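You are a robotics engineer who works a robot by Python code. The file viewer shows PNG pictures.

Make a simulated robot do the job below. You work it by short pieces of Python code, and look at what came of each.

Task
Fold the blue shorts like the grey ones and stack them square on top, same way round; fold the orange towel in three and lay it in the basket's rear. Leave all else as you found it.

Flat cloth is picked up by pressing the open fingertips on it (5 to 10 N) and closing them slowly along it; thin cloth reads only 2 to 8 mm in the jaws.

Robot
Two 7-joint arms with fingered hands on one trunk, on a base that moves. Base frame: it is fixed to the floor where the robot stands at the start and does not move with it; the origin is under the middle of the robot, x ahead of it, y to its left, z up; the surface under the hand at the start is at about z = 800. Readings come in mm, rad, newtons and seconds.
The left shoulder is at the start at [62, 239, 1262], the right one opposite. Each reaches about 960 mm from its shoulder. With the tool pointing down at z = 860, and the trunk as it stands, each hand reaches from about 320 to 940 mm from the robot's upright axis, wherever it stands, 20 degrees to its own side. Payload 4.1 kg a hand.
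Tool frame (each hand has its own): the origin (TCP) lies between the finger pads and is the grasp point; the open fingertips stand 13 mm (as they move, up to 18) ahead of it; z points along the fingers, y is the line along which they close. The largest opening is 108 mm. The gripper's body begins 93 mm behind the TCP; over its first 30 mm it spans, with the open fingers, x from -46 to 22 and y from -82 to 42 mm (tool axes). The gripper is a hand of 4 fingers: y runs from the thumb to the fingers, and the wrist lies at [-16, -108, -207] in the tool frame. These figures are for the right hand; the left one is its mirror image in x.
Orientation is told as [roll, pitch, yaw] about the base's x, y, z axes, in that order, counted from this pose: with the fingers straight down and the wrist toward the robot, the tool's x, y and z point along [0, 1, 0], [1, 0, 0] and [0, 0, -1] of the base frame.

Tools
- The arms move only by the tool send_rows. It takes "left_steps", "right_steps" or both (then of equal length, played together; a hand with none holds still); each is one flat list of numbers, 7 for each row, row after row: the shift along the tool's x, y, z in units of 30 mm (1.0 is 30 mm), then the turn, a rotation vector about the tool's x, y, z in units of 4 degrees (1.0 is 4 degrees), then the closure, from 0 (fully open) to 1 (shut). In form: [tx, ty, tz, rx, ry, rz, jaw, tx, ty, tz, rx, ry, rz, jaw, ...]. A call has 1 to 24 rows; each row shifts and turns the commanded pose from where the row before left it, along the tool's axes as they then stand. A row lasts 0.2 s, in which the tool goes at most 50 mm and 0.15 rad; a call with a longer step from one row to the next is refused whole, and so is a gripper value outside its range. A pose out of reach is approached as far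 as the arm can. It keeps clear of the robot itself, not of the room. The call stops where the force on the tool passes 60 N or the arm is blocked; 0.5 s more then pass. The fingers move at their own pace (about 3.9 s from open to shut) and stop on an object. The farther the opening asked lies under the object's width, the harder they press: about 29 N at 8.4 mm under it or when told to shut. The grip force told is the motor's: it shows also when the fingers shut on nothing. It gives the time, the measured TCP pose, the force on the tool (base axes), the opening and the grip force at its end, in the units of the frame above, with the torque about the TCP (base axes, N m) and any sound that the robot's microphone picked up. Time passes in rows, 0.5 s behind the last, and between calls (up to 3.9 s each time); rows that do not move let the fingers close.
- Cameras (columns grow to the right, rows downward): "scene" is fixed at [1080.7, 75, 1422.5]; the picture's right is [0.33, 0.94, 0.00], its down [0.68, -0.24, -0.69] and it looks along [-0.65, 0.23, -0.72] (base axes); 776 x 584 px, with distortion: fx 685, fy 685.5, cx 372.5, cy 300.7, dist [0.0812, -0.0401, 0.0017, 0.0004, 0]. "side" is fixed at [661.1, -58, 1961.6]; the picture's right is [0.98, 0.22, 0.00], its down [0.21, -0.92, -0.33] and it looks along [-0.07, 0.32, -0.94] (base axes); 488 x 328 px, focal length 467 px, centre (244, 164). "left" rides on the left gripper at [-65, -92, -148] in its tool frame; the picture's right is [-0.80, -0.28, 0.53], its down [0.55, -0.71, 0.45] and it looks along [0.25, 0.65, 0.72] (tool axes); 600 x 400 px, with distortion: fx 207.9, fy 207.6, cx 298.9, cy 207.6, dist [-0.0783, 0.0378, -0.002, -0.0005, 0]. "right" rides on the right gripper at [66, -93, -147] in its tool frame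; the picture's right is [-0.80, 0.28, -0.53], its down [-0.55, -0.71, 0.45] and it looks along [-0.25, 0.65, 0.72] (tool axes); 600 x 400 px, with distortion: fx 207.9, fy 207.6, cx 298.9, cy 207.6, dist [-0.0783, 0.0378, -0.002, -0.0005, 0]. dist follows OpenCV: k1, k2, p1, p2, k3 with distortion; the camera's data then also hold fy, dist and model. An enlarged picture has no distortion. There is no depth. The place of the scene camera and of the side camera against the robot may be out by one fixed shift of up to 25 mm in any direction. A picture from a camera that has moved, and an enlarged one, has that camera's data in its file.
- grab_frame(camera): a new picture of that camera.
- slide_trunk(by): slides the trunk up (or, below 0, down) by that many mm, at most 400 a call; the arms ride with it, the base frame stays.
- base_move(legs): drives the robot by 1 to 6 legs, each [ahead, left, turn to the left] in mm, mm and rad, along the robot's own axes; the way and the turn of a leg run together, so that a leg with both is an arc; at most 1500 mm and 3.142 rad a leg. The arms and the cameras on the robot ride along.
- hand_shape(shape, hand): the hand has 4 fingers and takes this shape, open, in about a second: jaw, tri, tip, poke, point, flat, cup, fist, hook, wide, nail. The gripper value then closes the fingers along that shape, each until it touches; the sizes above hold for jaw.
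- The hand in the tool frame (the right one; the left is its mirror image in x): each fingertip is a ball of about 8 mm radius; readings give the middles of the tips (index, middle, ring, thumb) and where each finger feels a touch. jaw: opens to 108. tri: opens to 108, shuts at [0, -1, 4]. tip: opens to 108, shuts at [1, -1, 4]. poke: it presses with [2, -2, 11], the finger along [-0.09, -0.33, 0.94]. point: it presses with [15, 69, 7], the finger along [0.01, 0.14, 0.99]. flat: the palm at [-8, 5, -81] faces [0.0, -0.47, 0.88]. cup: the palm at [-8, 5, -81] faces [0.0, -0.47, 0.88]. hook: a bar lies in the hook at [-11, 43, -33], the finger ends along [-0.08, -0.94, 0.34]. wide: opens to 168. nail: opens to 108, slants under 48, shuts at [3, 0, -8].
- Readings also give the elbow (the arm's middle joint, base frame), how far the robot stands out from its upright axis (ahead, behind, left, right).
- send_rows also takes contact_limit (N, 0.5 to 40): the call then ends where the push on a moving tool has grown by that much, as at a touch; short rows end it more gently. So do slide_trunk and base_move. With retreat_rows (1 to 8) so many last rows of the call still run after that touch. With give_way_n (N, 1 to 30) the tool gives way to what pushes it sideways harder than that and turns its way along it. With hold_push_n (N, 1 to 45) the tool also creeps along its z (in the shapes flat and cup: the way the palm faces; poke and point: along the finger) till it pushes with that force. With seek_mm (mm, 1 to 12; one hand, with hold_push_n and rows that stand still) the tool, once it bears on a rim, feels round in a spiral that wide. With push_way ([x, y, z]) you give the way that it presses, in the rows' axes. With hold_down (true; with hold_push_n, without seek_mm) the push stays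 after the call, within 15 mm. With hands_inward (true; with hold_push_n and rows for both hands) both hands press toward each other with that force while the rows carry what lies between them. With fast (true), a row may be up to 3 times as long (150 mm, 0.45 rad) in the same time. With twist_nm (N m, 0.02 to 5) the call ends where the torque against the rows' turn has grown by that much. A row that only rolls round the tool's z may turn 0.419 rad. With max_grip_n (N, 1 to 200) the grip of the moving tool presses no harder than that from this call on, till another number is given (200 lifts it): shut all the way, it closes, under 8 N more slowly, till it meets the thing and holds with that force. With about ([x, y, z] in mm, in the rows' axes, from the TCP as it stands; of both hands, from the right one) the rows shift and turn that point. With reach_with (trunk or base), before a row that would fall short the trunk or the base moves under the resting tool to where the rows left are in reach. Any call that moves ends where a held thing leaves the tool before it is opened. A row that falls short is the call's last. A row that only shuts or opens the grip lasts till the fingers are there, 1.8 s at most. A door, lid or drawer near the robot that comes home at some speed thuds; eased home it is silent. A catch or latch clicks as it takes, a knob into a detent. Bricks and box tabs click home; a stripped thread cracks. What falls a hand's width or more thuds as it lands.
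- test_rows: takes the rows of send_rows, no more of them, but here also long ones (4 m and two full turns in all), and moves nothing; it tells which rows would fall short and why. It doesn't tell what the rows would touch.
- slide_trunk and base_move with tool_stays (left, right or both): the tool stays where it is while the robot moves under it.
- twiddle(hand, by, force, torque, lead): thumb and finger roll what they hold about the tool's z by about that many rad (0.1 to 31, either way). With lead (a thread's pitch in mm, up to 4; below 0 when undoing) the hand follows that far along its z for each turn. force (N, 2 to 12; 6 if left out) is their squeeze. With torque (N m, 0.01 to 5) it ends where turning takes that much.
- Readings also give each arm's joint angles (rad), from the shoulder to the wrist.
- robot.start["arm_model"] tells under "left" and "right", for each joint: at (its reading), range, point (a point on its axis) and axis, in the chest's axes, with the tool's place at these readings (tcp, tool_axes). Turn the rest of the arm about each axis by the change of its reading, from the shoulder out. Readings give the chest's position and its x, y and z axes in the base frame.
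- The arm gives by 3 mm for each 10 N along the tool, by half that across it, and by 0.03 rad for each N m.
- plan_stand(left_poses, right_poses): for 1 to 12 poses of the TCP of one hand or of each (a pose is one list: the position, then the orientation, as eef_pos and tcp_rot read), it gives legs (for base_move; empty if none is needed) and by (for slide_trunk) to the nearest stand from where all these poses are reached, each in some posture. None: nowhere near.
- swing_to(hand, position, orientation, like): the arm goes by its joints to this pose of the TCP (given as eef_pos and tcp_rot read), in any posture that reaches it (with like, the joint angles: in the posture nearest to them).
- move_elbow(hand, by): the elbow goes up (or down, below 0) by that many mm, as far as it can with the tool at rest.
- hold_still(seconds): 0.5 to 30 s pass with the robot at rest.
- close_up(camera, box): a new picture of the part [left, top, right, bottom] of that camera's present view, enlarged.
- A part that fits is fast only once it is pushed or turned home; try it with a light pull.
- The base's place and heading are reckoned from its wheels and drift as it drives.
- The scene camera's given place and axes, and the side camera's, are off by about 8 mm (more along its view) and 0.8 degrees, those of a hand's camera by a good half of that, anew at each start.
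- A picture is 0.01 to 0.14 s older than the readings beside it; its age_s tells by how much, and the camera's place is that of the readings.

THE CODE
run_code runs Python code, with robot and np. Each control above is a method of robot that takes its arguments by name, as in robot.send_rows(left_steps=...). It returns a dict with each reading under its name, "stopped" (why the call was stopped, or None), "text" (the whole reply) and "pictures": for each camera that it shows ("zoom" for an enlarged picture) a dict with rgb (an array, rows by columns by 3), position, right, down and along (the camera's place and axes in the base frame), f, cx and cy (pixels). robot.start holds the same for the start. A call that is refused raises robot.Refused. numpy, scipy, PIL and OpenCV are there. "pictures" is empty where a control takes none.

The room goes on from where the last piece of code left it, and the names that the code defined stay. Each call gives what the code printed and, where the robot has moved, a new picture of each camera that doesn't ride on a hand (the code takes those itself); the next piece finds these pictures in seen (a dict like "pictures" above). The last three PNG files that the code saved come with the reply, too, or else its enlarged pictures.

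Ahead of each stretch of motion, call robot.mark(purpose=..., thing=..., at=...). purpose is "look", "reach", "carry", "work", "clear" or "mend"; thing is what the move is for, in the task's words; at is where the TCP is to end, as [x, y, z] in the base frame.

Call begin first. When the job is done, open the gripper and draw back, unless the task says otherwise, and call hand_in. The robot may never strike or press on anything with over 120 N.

Request:
begin()

```text
The code runs in /workdir/runs/start0.
clock: 0.0
left_eef_pos: [393.7, 529.8, 929.7]
left_tcp_rot: [-0.002, 0.003, 0.002]
left_force: [0.0, 0.0, 0.0]
left_torque: [0.0, 0.0, 0.0]
left_opening: 107.6
left_grasp_force: 0.0
left_shape: jaw
left_fingertips: [[-9.6, 61.4, 4.2], [9.7, 60.7, 4.3], [28.1, 61.8, -0.5], [7.1, -60.9, 2.1]]
left_joint angles: [-0.368, 0.768, 0.431, 2.318, 0.86, -1.375, 0.173]
left_elbow: [-32.0, 511.0, 1008.0]
right_eef_pos: [561.2, 58.5, 982.5]
right_tcp_rot: [-0.002, 0.002, 0.0]
right_force: [0.0, 0.0, 0.0]
right_torque: [0.0, 0.0, 0.0]
right_opening: 107.9
right_grasp_force: 0.1
right_shape: jaw
right_fingertips: [[8.5, 61.1, 4.2], [-10.4, 61.8, 3.9], [-27.7, 61.9, -0.1], [-8.0, -61.5, 1.8]]
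right_joint angles: [1.393, 0.483, -1.267, 1.794, -2.335, 1.567, -1.574]
right_elbow: [469.0, -290.0, 1234.0]
trunk travel left (down, up): [-768.0, 172.0]
robot x, y, heading: [-0.5, -2.4, -0.004]
stands out: [640.0, 290.0, 590.0, 340.0]
chest position: [3.6, 2.3, 1260.8]
chest axes: [[1.0, 0.0, -0.0029], [0.0, 1.0, -0.0018], [0.0029, 0.0018, 1.0]]
at 0 s; pictures: scene, side
```

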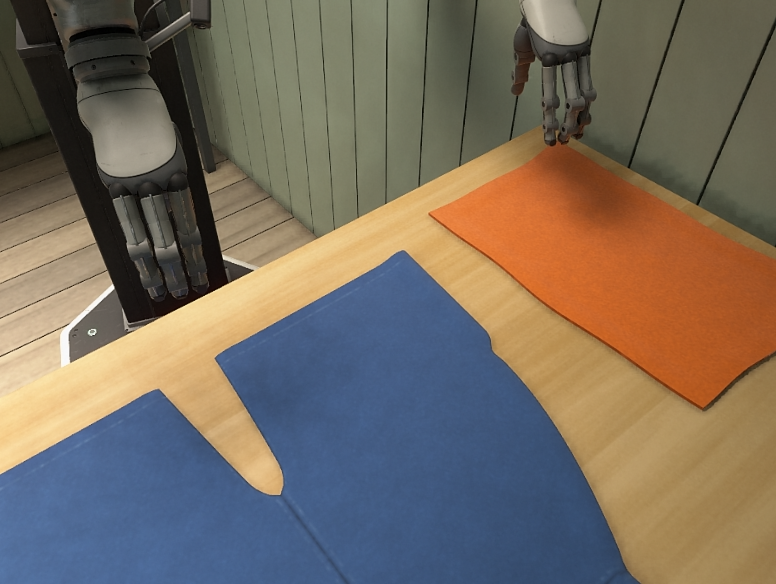

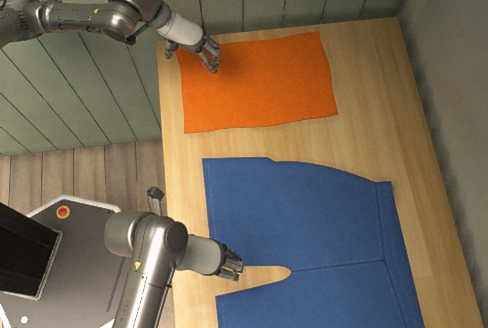

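```python
from PIL import Image
import json
print(robot.start.keys())
for c in ['left','right']:
    r=robot.grab_frame(camera=c)
    p=r['pictures'][c]
    print({k:v for k,v in p.items() if k!='rgb'})
    Image.fromarray(p['rgb']).resize((1200,800),Image.LANCZOS).save(f'{c}0.png')
for c in ['scene','side']:
    p=robot.start['pictures'][c]
    print({k:v for k,v in p.items() if k!='rgb'})
Image.fromarray(robot.start['pictures']['side']['rgb']).resize((1464,984),Image.LANCZOS).save('side0.png')
print(robot.start['arm_model'])
```

```text
dict_keys(['stopped', 'text', 'clock', 'left_eef_pos', 'left_tcp_rot', 'left_force', 'left_torque', 'left_opening', 'left_grasp_force', 'left_shape', 'left_fingertips', 'left_joint angles', 'left_elbow', 'right_eef_pos', 'right_tcp_rot', 'right_force', 'right_torque', 'right_opening', 'right_grasp_force', 'right_shape', 'right_fingertips', 'right_joint angles', 'right_elbow', 'trunk travel left (down, up)', 'robot x, y, heading', 'stands out', 'chest position', 'chest axes', 'pictures', 'arm_model'])
{'position': array([ 301.5,  464.3, 1077.7]), 'right': array([-0.2836, -0.7996, -0.5293]), 'down': array([-0.7079,  0.547 , -0.447 ]), 'along': array([ 0.6469,  0.2479, -0.7212]), 'f': 207.9, 'cx': 298.9, 'cy': 207.6, 'fy': 207.6, 'dist': array([-0.0783,  0.0378, -0.002 , -0.0005,  0.    ]), 'model': 'radial', 'age_s': 0.099}
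{'position': array([ 468.2,  124.3, 1128.3]), 'right': array([ 0.2827, -0.7974,  0.5331]), 'down': array([-0.7065, -0.5491, -0.4466]), 'along': array([ 0.6488, -0.2504, -0.7186]), 'f': 207.9, 'cx': 298.9, 'cy': 207.6, 'fy': 207.6, 'dist': array([-0.0783,  0.0378, -0.002 , -0.0005,  0.    ]), 'model': 'radial', 'age_s': 0.13}
{'position': array([1080.7,   75. , 1422.5]), 'right': array([0.3301, 0.944 , 0.    ]), 'down': array([ 0.6811, -0.2382, -0.6923]), 'along': array([-0.6535,  0.2285, -0.7216]), 'f': 685.0, 'cx': 372.5, 'cy': 300.7, 'fy': 685.5, 'dist': array([ 0.0812, -0.0401,  0.0017,  0.0004,  0.    ]), 'model': 'radial', 'age_s': 0.11}
{'position': array([ 661.1,  -58. , 1961.6]), 'right': array([0.9758, 0.2187, 0.    ]), 'down': array([ 0.2062, -0.9203, -0.3326]), 'along': array([-0.0727,  0.3245, -0.9431]), 'f': 467.0, 'cx': 244.0, 'cy': 164.0, 'age_s': 0.122}
{'left': {'at': [-0.36739, 0.76829, 0.43127, 2.31867, 0.8608, -1.37532, 0.17296], 'range': [[-1.15192, 2.96706], [-0.40143, 2.56563], [-2.56563, 2.56563], [0.03491, 2.51327], [-2.86234, 2.86234], [-2.00713, 2.00713], [-3.00197, 3.00197]], 'point': [[66.4, 163.3, 0.8], [58.5, 236.5, 2.3], [21.9, 314.4, -73.7], [-34.6, 508.9, -252.1], [71.5, 515.5, -222.8], [279.7, 542.1, -119.8], [312.9, 542.2, -163.7]], 'axis': [[0.0009, -0.9548, -0.2973], [0.9342, 0.1068, -0.3403], [0.3187, -0.6785, 0.6618], [0.245, -0.6156, -0.749], [-0.888, 0.1676, -0.4281], [-0.1353, -0.9852, -0.1049], [-0.6035, -0.002, 0.7974]], 'slides': [False, False, False, False, False, False, False], 'tcp': [388.4, 526.4, -326.6], 'tool_axes': [[-0.0019, 1.0, 0.0011], [1.0, 0.0019, 0.0021], [0.0021, 0.0011, -1.0]]}, 'right': {'at': [1.39207, 0.48398, -1.26711, 1.7949, -2.33438, 1.56765, -1.57341], 'range': [[-1.15192, 2.96706], [-0.40143, 2.56563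], [-2.56563, 2.56563], [0.03491, 2.51327], [-2.86234, 2.86234], [-2.00713, 2.00713], [-3.00197, 3.00197]], 'point': [[66.4, -168.0, 0.2], [87.7, -236.3, 17.2], [198.9, -262.3, 4.5], [465.4, -292.2, -25.8], [497.2, -186.7, -29.2], [446.3, 38.1, -68.2], [479.6, 38.2, -112.0]], 'axis': [[-0.0008, -0.9559, 0.2938], [-0.175, -0.2891, -0.9412], [0.9678, -0.2261, -0.1105], [0.1129, -0.0024, 0.9936], [0.0043, 1.0, 0.0019], [-0.7958, 0.0046, -0.6056], [0.6056, 0.002, -0.7958]], 'slides': [False, False, False, False, False, False, False], 'tcp': [555.5, 54.8, -274.6], 'tool_axes': [[0.0003, 1.0, 0.0027], [1.0, -0.0004, 0.0047], [0.0048, 0.0027, -1.0]]}}
at 0 s; pictures: left0.png, right0.png, side0.png
```

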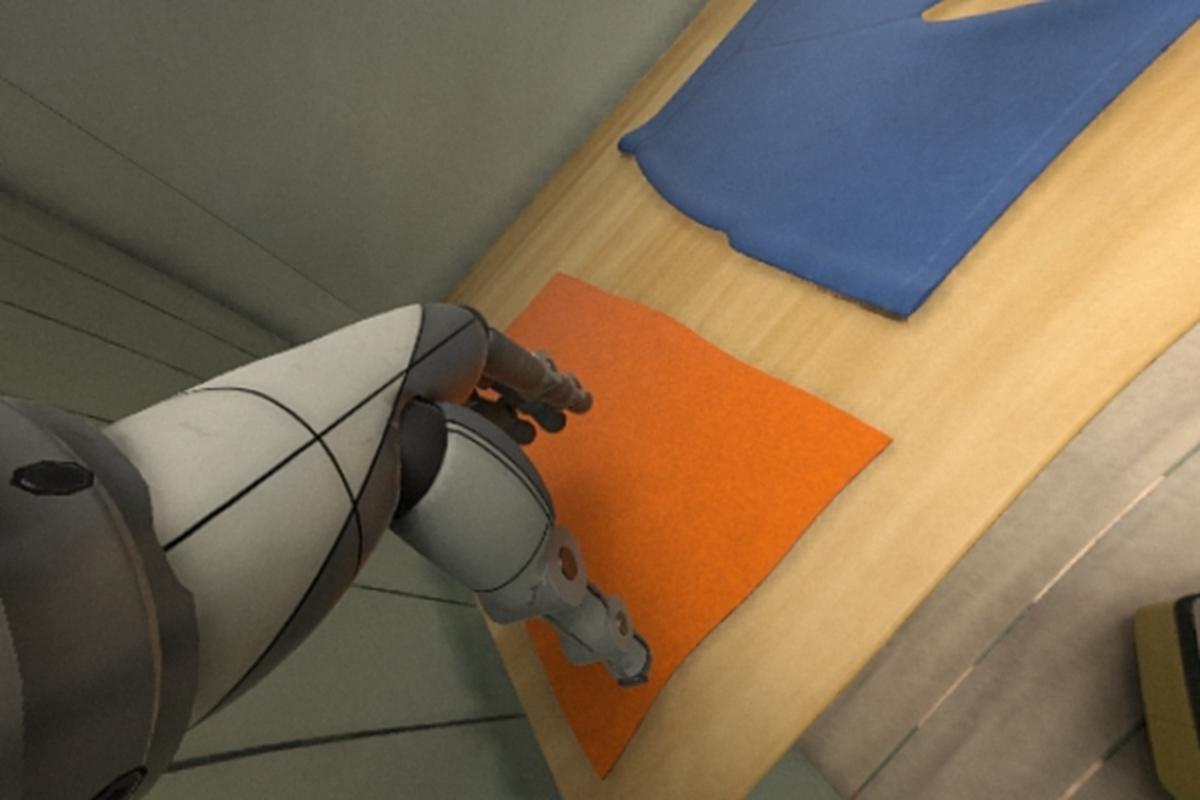

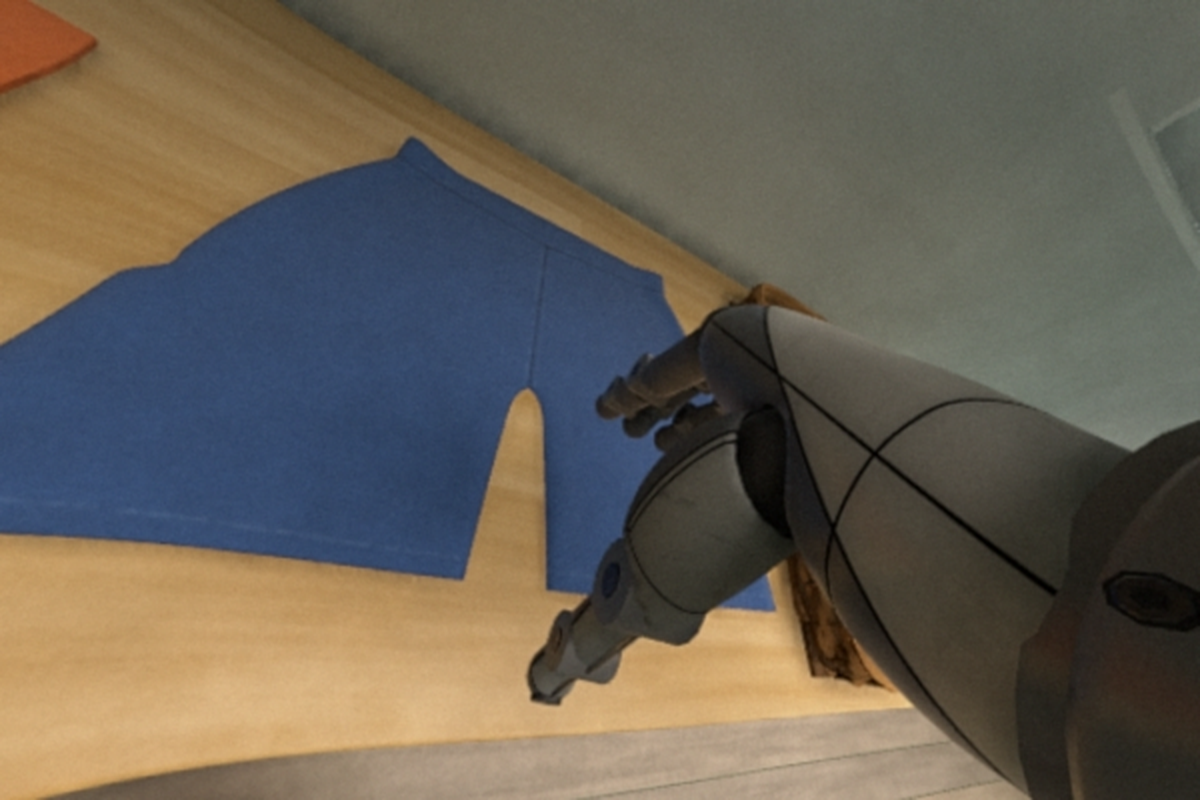

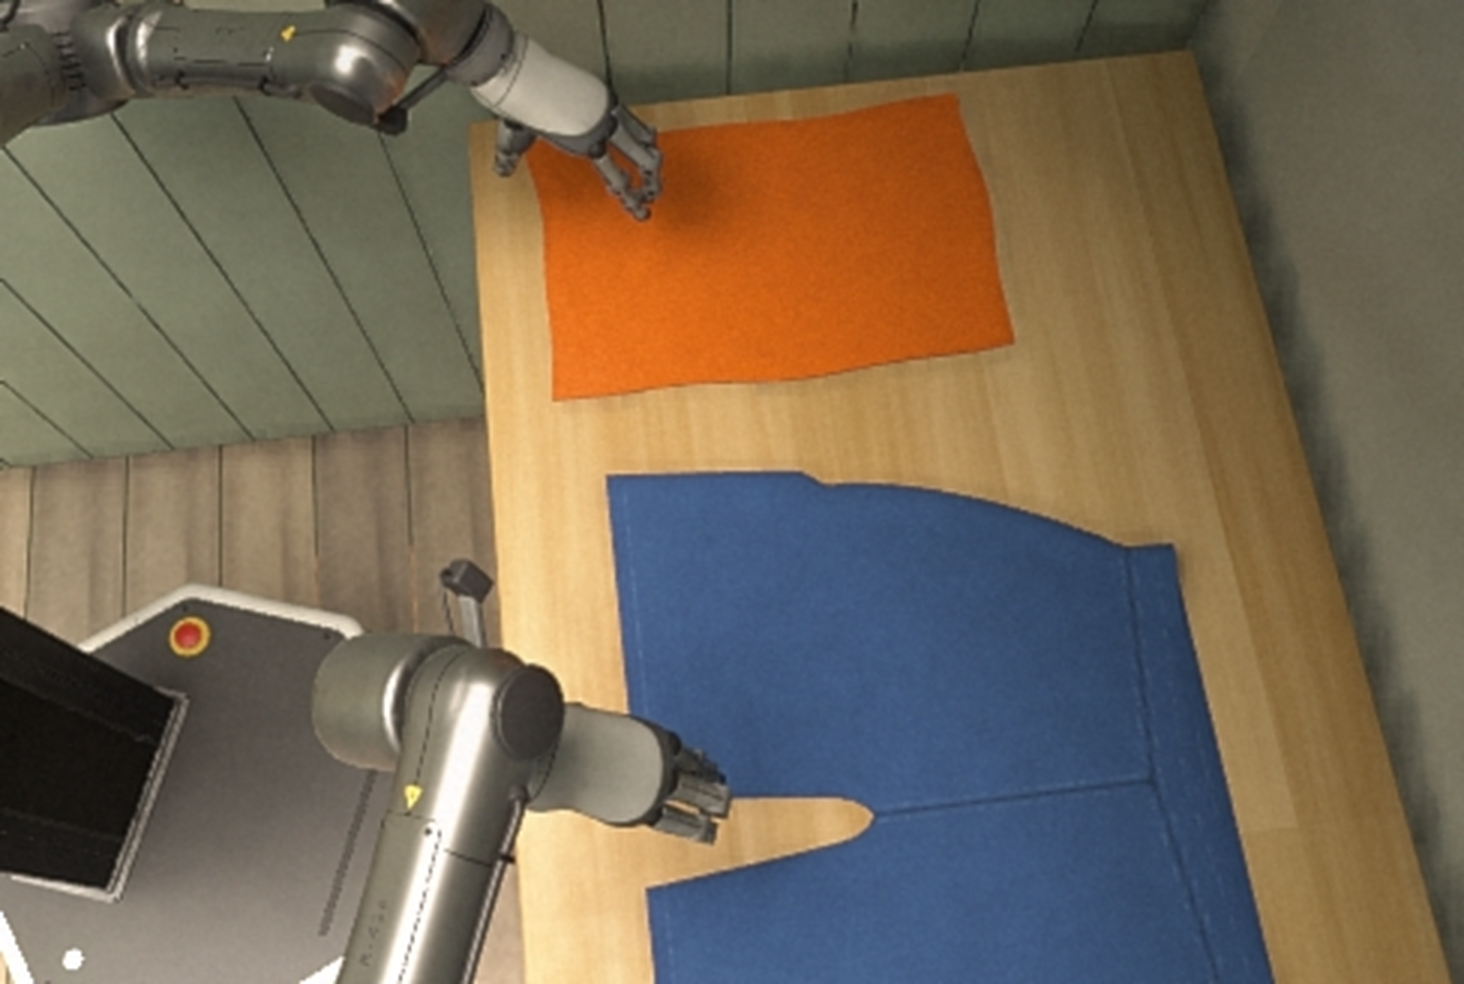

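```python
import cv2
from PIL import ImageDraw
from scipy.spatial.transform import Rotation as Rot
def proj(p,P):
    P=np.asarray(P,float); d=P-p['position']
    z=d@p['along']; x=(d@p['right'])/z; y=(d@p['down'])/z
    if 'dist' in p and p['dist'] is not None:
        k1,k2,p1,p2,k3=p['dist']; r2=x*x+y*y
        s=1+k1*r2+k2*r2*r2+k3*r2**3
        x,y=x*s+2*p1*x*y+p2*(r2+2*x*x), y*s+p1*(r2+2*y*y)+2*p2*x*y
    u=p['f']*x+p['cx']; v=p.get('fy',p['f'])*y+p['cy']
    u=np.where(z>1,u,-1e4); v=np.where(z>1,v,-1e4)
    return np.stack([u,v],-1)
def ray(p,u,v):
    K=np.array([[p['f'],0,p['cx']],[0,p.get('fy',p['f']),p['cy']],[0,0,1]])
    D=np.array(p['dist']) if 'dist' in p else np.zeros(5)
    x,y=cv2.undistortPointsIter(np.array([[[u,v]]],float),K,D,None,None,(3,100,1e-9))[0,0]
    d=p['along']+x*p['right']+y*p['down']; return d/np.linalg.norm(d)
def bp(p,u,v,z=800):
    d=ray(p,u,v); t=(z-p['position'][2])/d[2]; return p['position']+t*d
def ortho(p,xr=(250,1150),yr=(-1000,750),z=800,s=0.8,grid=100,name=None):
    # up = +x, left = +y
    H=int((xr[1]-xr[0])*s); W=int((yr[1]-yr[0])*s)
    X=xr[1]-(np.arange(H)+.5)/s; Y=yr[1]-(np.arange(W)+.5)/s
    XX,YY=np.meshgrid(X,Y,indexing='ij')
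    uv=proj(p,np.stack([XX,YY,np.full_like(XX,z)],-1)).astype(np.float32)
    im=cv2.remap(np.ascontiguousarray(p['rgb']),uv[...,0],uv[...,1],cv2.INTER_CUBIC)
    I=Image.fromarray(im); 
    if grid:
        d=ImageDraw.Draw(I,'RGBA')
        for x in range(int(np.ceil(xr[0]/grid))*grid,int(xr[1])+1,grid):
            r=(xr[1]-x)*s; d.line([(0,r),(W,r)],fill=(255,255,255,70)); d.text((2,r),str(x),fill=(255,255,0,255))
        for y in range(int(np.ceil(yr[0]/grid))*grid,int(yr[1])+1,grid):
            c=(yr[1]-y)*s; d.line([(c,0),(c,H)],fill=(255,255,255,70)); d.text((c+2,2),str(y),fill=(255,255,0,255))
    if name: I.save(name)
    return I
P0={c:robot.grab_frame(camera=c)['pictures'][c] for c in ['scene','side','left','right']}
def vstack(ims,name):
    W=max(i.width for i in ims); H=sum(i.height for i in ims)
    o=Image.new('RGB',(W,H)); y=0
    for i in ims: o.paste(i,(0,y)); y+=i.height
    o.save(name)
def hstack(ims,name):
    W=sum(i.width for i in ims); H=max(i.height for i in ims)
    o=Image.new('RGB',(W,H)); y=0
    for i in ims: o.paste(i,(y,0)); y+=i.width
    o.save(name)
vstack([ortho(P0['scene']),ortho(P0['side'])],'o1.png')
vstack([ortho(P0['left']),ortho(P0['right'])],'o2.png')
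r=robot.close_up(camera='right',box=[330,100,510,380])
Image.fromarray(r['pictures']['zoom']['rgb']).save('z.png')
```

```text
at 0 s; pictures: o1.png, o2.png, z.png
```

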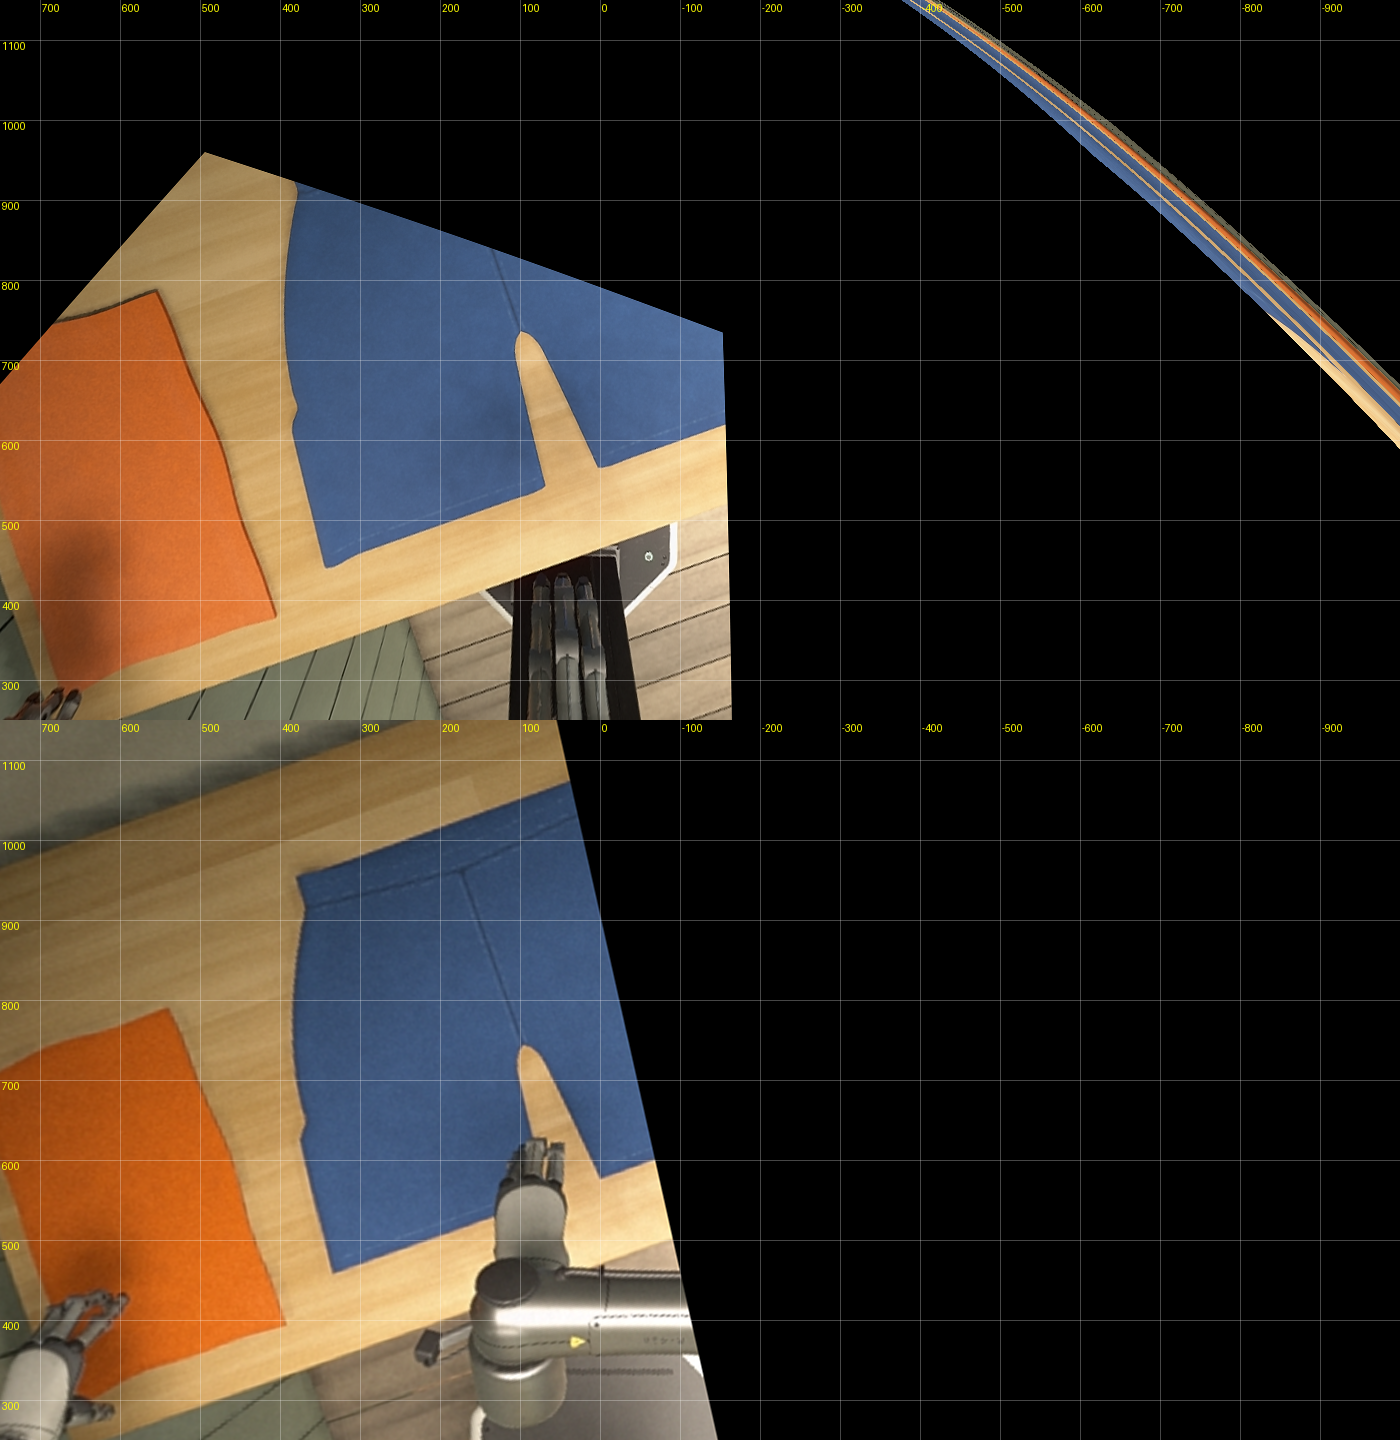

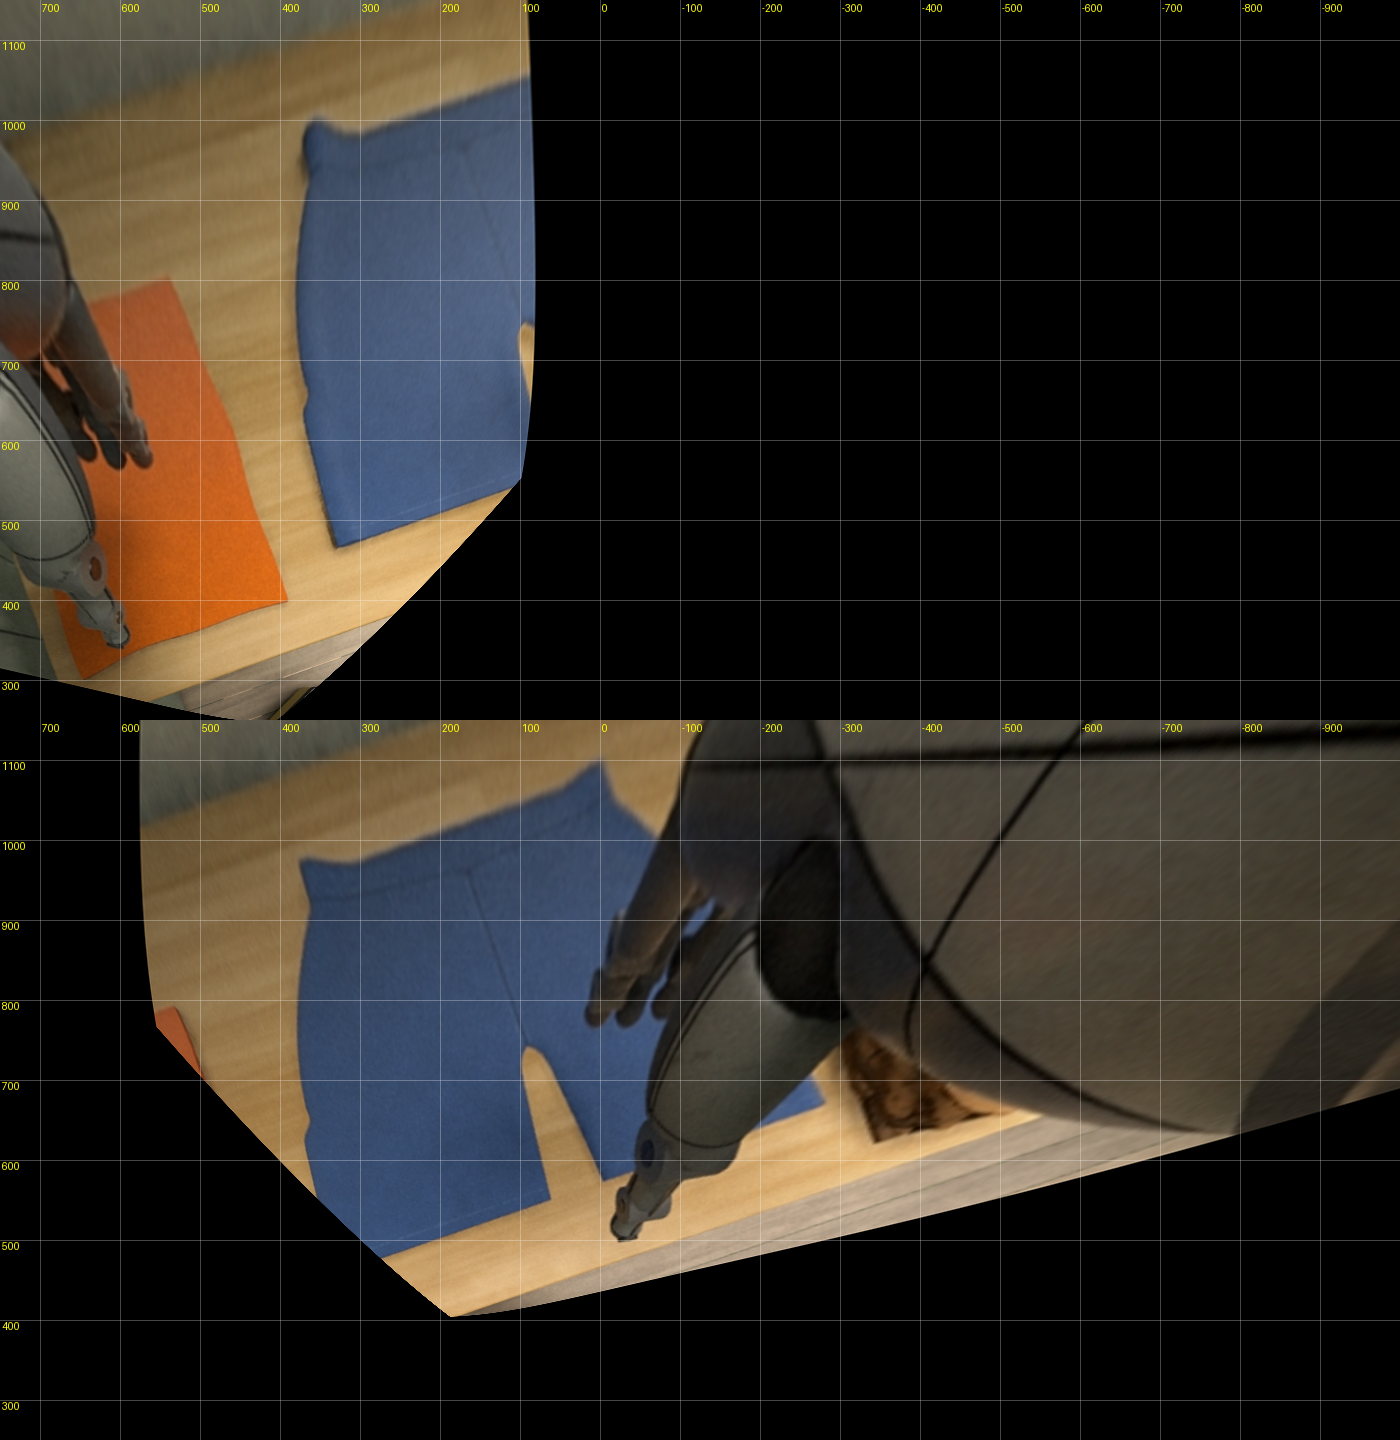

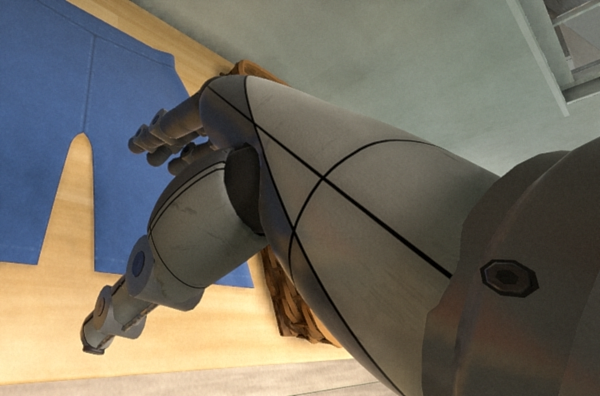

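```python
TH=np.radians(19.2)
RT=Rot.from_euler('z',TH).as_matrix()
def T2B(p): return np.asarray(p,float)@RT.T
def B2T(p): return np.asarray(p,float)@RT
def tcam(p):
    q=dict(p)
    for k in ['position','right','down','along']: q[k]=B2T(p[k])
    return q
def proj(p,P):
    P=np.asarray(P,float); d=P-p['position']
    z=d@p['along']; zz=np.where(z>1,z,1); x=(d@p['right'])/zz; y=(d@p['down'])/zz
    ok=(z>1)
    if 'dist' in p and p['dist'] is not None:
        k1,k2,p1,p2,k3=p['dist']; r2=x*x+y*y
        ok=ok&(r2<(1.0 if p['f']>500 else 5))
        s=1+k1*r2+k2*r2*r2+k3*r2**3
        x,y=x*s+2*p1*x*y+p2*(r2+2*x*x), y*s+p1*(r2+2*y*y)+2*p2*x*y
    u=p['f']*x+p['cx']; v=p.get('fy',p['f'])*y+p['cy']
    u=np.where(ok,u,-1e4); v=np.where(ok,v,-1e4)
    return np.stack([u,v],-1)
def tortho(p,ur=(400,1200),vr=(-1000,600),z=800,s=0.9,grid=100,name=None):
    return ortho(tcam(p),ur,vr,z,s,grid,name)
vstack([tortho(P0['scene'],vr=(-600,600),s=1.1),tortho(P0['side'],vr=(-600,600),s=1.1)],'o1.png')
vstack([tortho(P0['left'],vr=(-600,600),s=1.1),tortho(P0['right'],vr=(-600,600),s=1.1)],'o2.png')
# base footprint from side cam
for uv in [(65,195),(118,207),(28,215)]:
    for z in (200,300): print(uv,z,bp(P0['side'],*uv,z).round())
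```

```text
(65, 195) 200 [-129.  270.  200.]
(65, 195) 300 [-84. 251. 300.]
(118, 207) 200 [ 88. 269. 200.]
(118, 207) 300 [120. 250. 300.]
(28, 215) 200 [-241.  163.  200.]
(28, 215) 300 [-190.  150.  300.]
at 0 s; pictures: o1.png, o2.png
```

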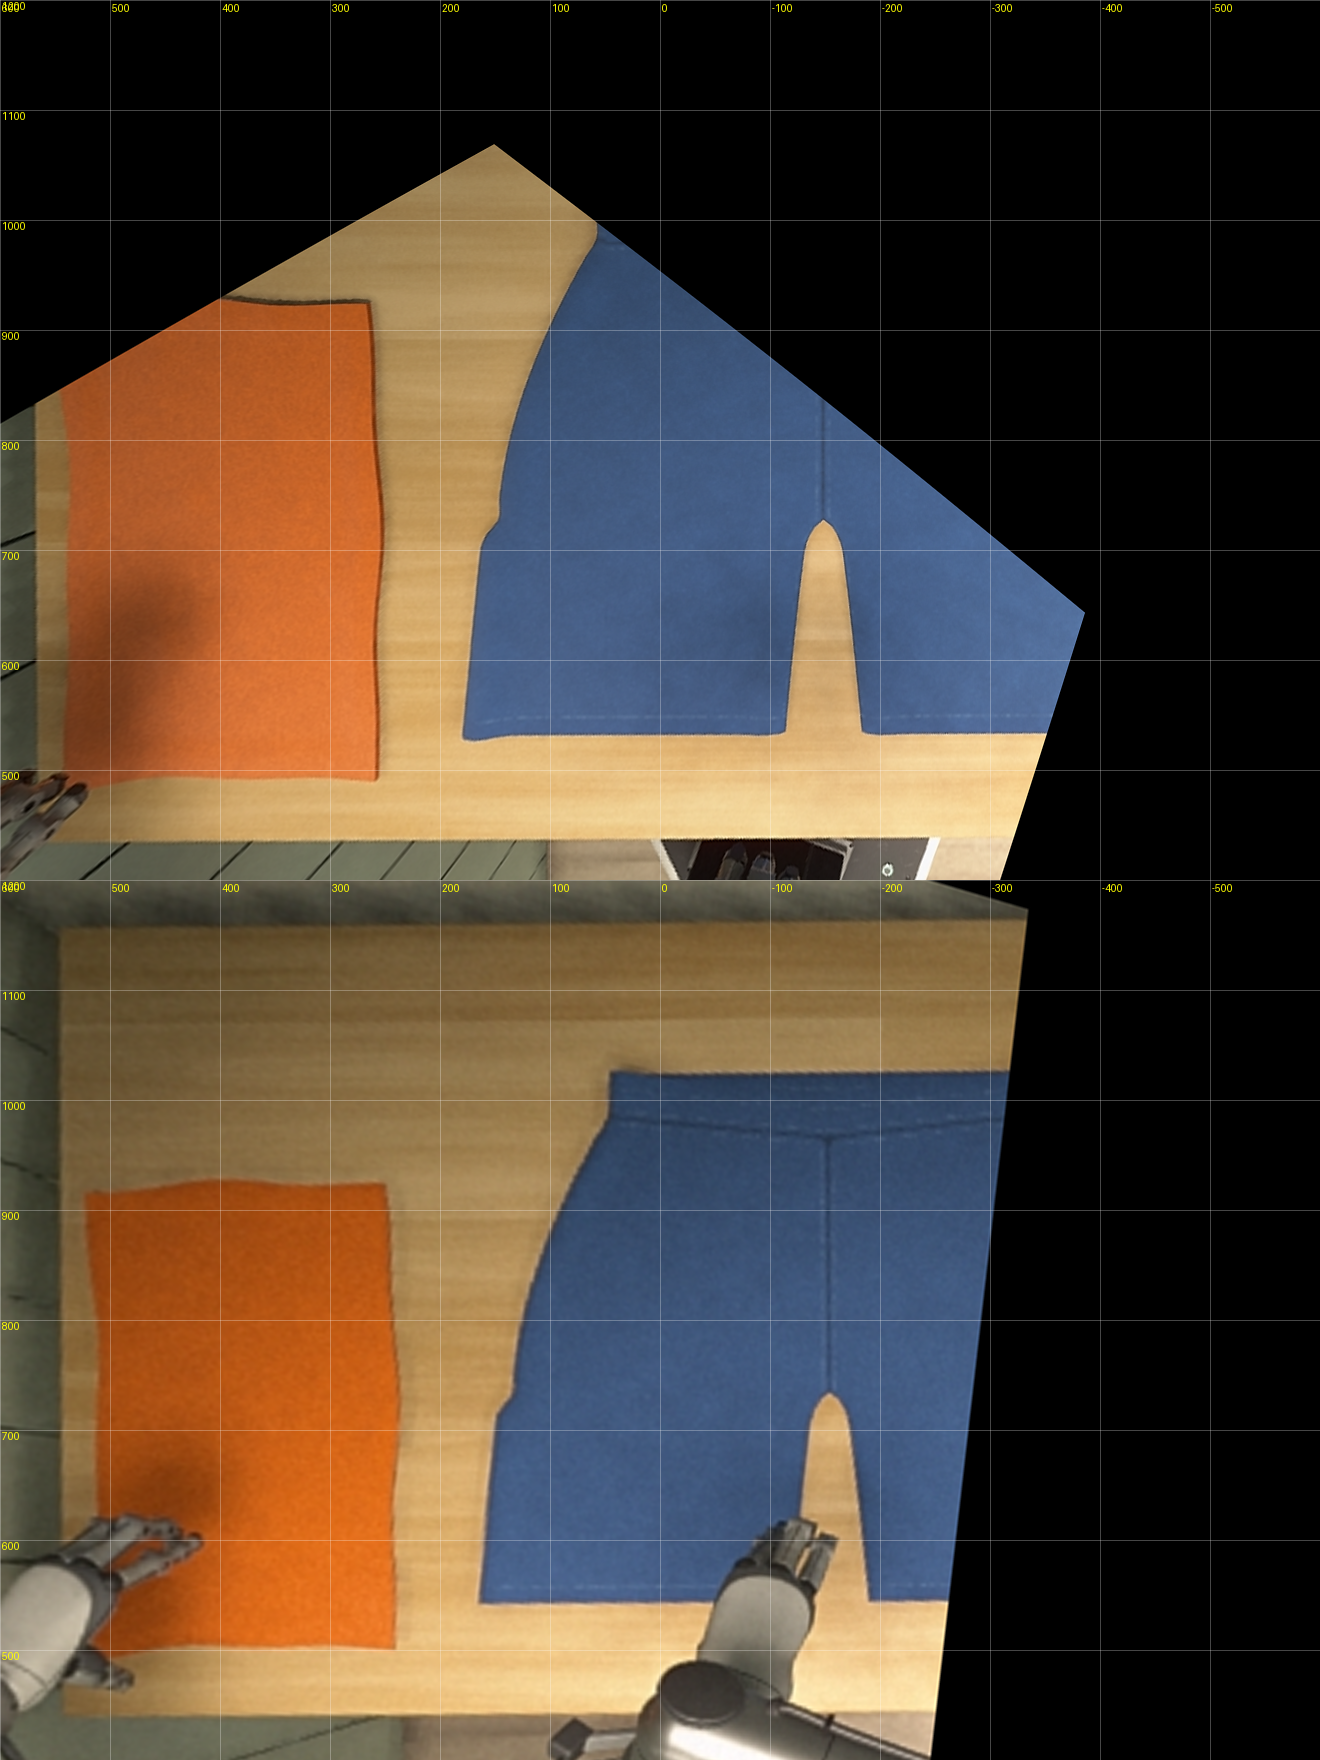

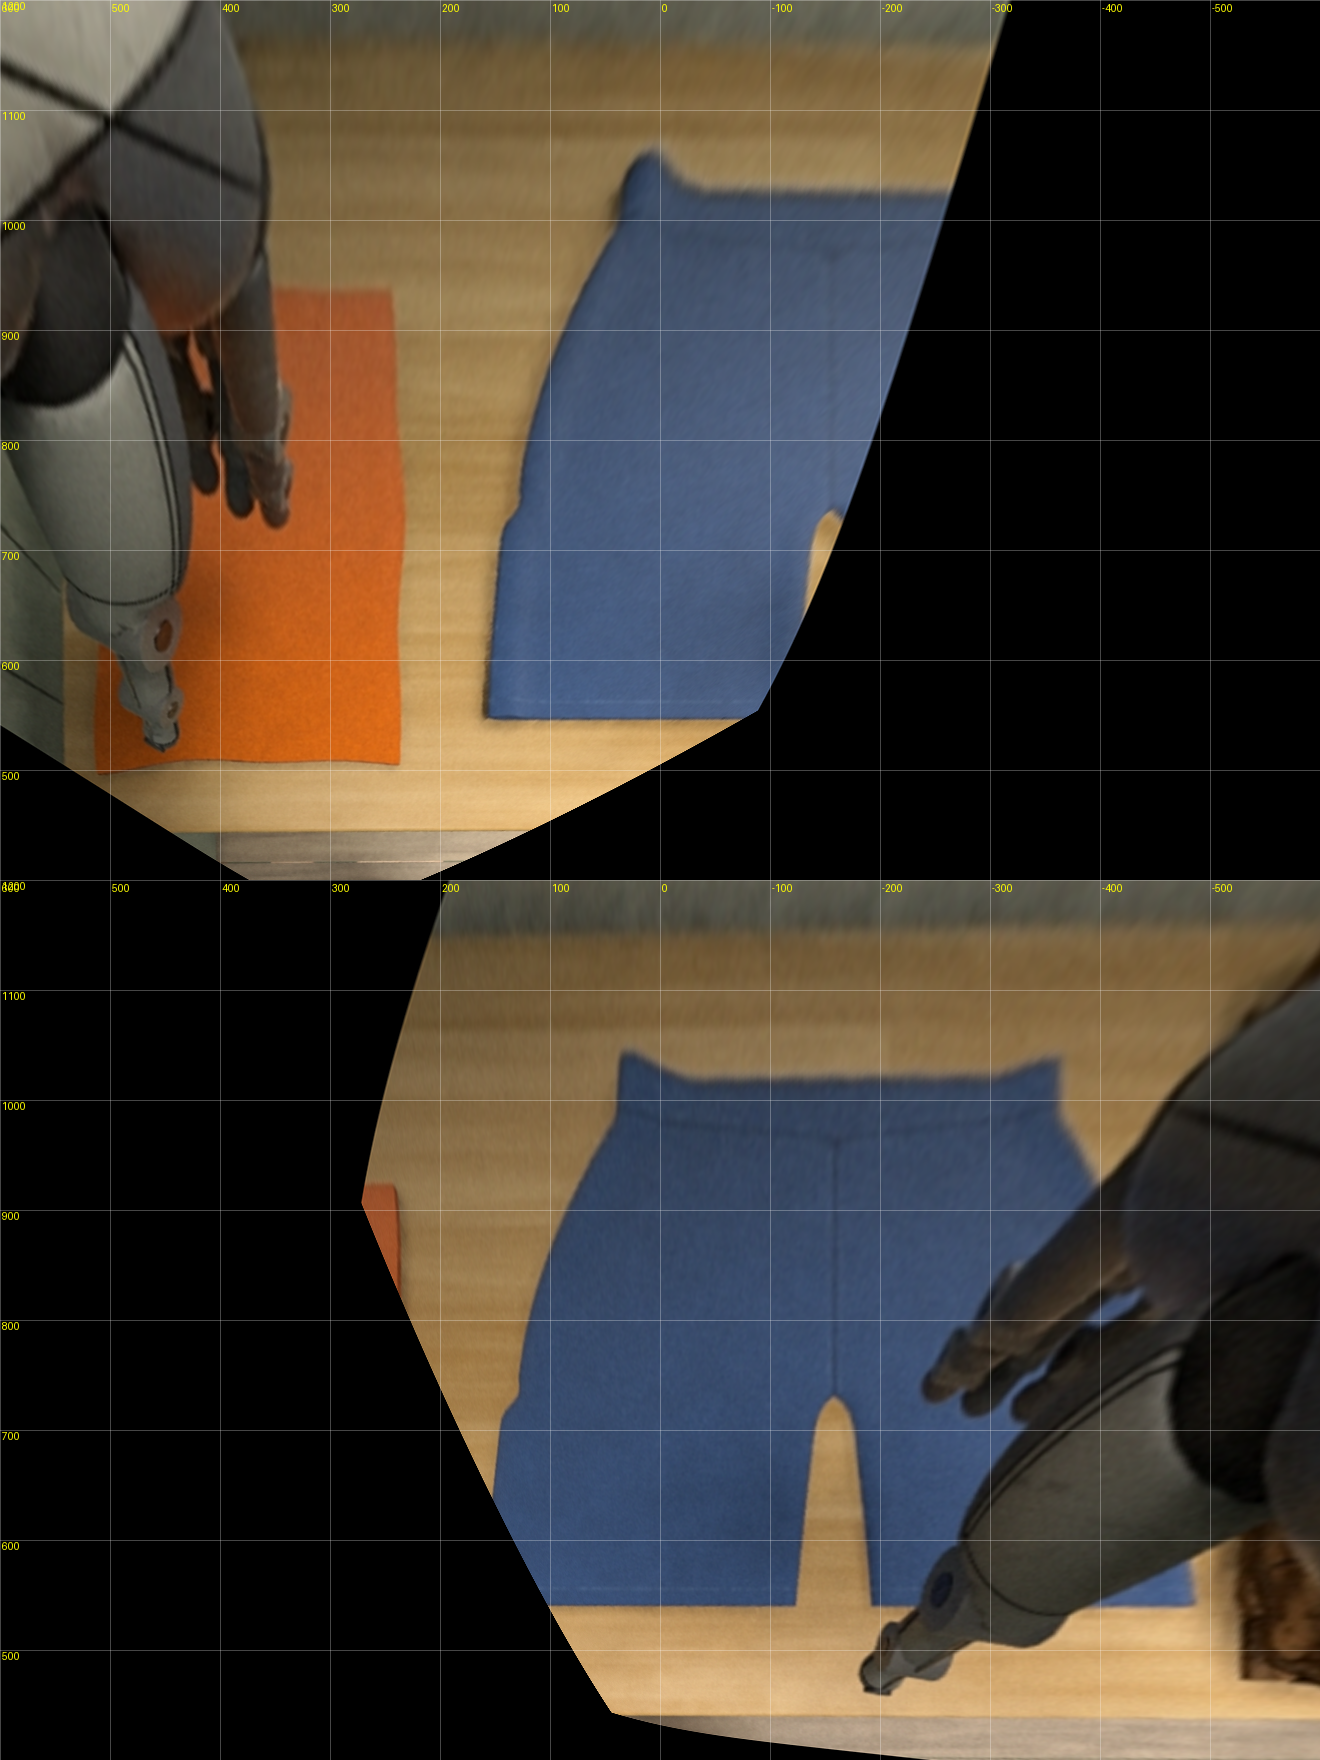

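```python
R0=np.array([[0,1,0],[1,0,0],[0,0,-1]],float).T
def rpy2R(rpy): return Rot.from_euler('xyz',rpy).as_matrix()@R0
def R2rpy(R): return Rot.from_matrix(R@R0.T).as_euler('xyz')
def TR(yaw=0,pitch=0,roll=0):
    "tool orientation in base frame from table-frame degrees"
    return RT@rpy2R(np.radians([roll,pitch,yaw]))
S=dict(robot.start)
def upd(r):
    for k,v in r.items():
        if k!='pictures': S[k]=v
    return r
def pose(h): return np.array(S[h+'_eef_pos'],float), rpy2R(S[h+'_tcp_rot'])
def tpose(h):
    p,R=pose(h); return B2T(p).round(1), np.degrees(R2rpy(RT.T@R)).round(1)
def basepose():
    x,y,a=S['robot x, y, heading']; return B2T([x,y,0])[:2].round(1), round(np.degrees(a-TH),2)
def st():
    print('t',S['clock'],'stopped',S.get('stopped'),'base',basepose(),'chest z',S['chest position'][2],'out',S['stands out'])
    for h in ['left','right']:
        print(h,*tpose(h),'F',B2T(S[h+'_force']).round(1),'open',S[h+'_opening'],'grip',S[h+'_grasp_force'],'elbow',B2T(S[h+'_elbow']).round(),'q',S[h+'_joint angles'])
def leg_to(U,V,hd):
    x,y,a=S['robot x, y, heading']; t=T2B([U,V,0])[:2]-[x,y]
    c,s=np.cos(a),np.sin(a); d=np.array([c*t[0]+s*t[1],-s*t[0]+c*t[1]])
    f=TH+np.radians(hd)-a
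    if abs(f)>1e-4:
        M=np.array([[np.sin(f)/f,-(1-np.cos(f))/f],[(1-np.cos(f))/f,np.sin(f)/f]]); d=np.linalg.solve(M,d)
    return [float(d[0]),float(d[1]),float(f)]
def grab(c,name=None,scale=2):
    p=robot.grab_frame(camera=c)['pictures'][c]
    if name: Image.fromarray(p['rgb']).resize((p['rgb'].shape[1]*scale,p['rgb'].shape[0]*scale),Image.LANCZOS).save(name)
    return p
lg=leg_to(0,-170,0); print(lg)
robot.mark(purpose='reach',thing='blue shorts',at=T2B([561,-112,982]).tolist())
r=upd(robot.base_move(legs=[lg])); st()
P1={c:grab(c,c+'.png') for c in ['left','right']}
```

```text
[29.716720833369887, -166.07205835637245, 0.33910321638291124]
t 1.9 stopped None base (array([   2.3, -163.1]), np.float64(1.14)) chest z 1260.8 out [640.0, 290.0, 590.0, 340.0]
left [383.9 375.  930. ] [-0.1  0.3  1.4] F [ 0.2  1.6 -1.4] open 107.6 grip 0.0 elbow [ -41.  347. 1008.] q [-0.368, 0.768, 0.431, 2.318, 0.862, -1.375, 0.173]
right [561.9 -92.8 982.6] [-0.   0.1  1.3] F [0.7 0.6 0.7] open 107.9 grip 0.1 elbow [ 477. -442. 1234.] q [1.393, 0.485, -1.267, 1.794, -2.334, 1.569, -1.574]
at 2 s; pictures: scene, side, left.png, right.png
```

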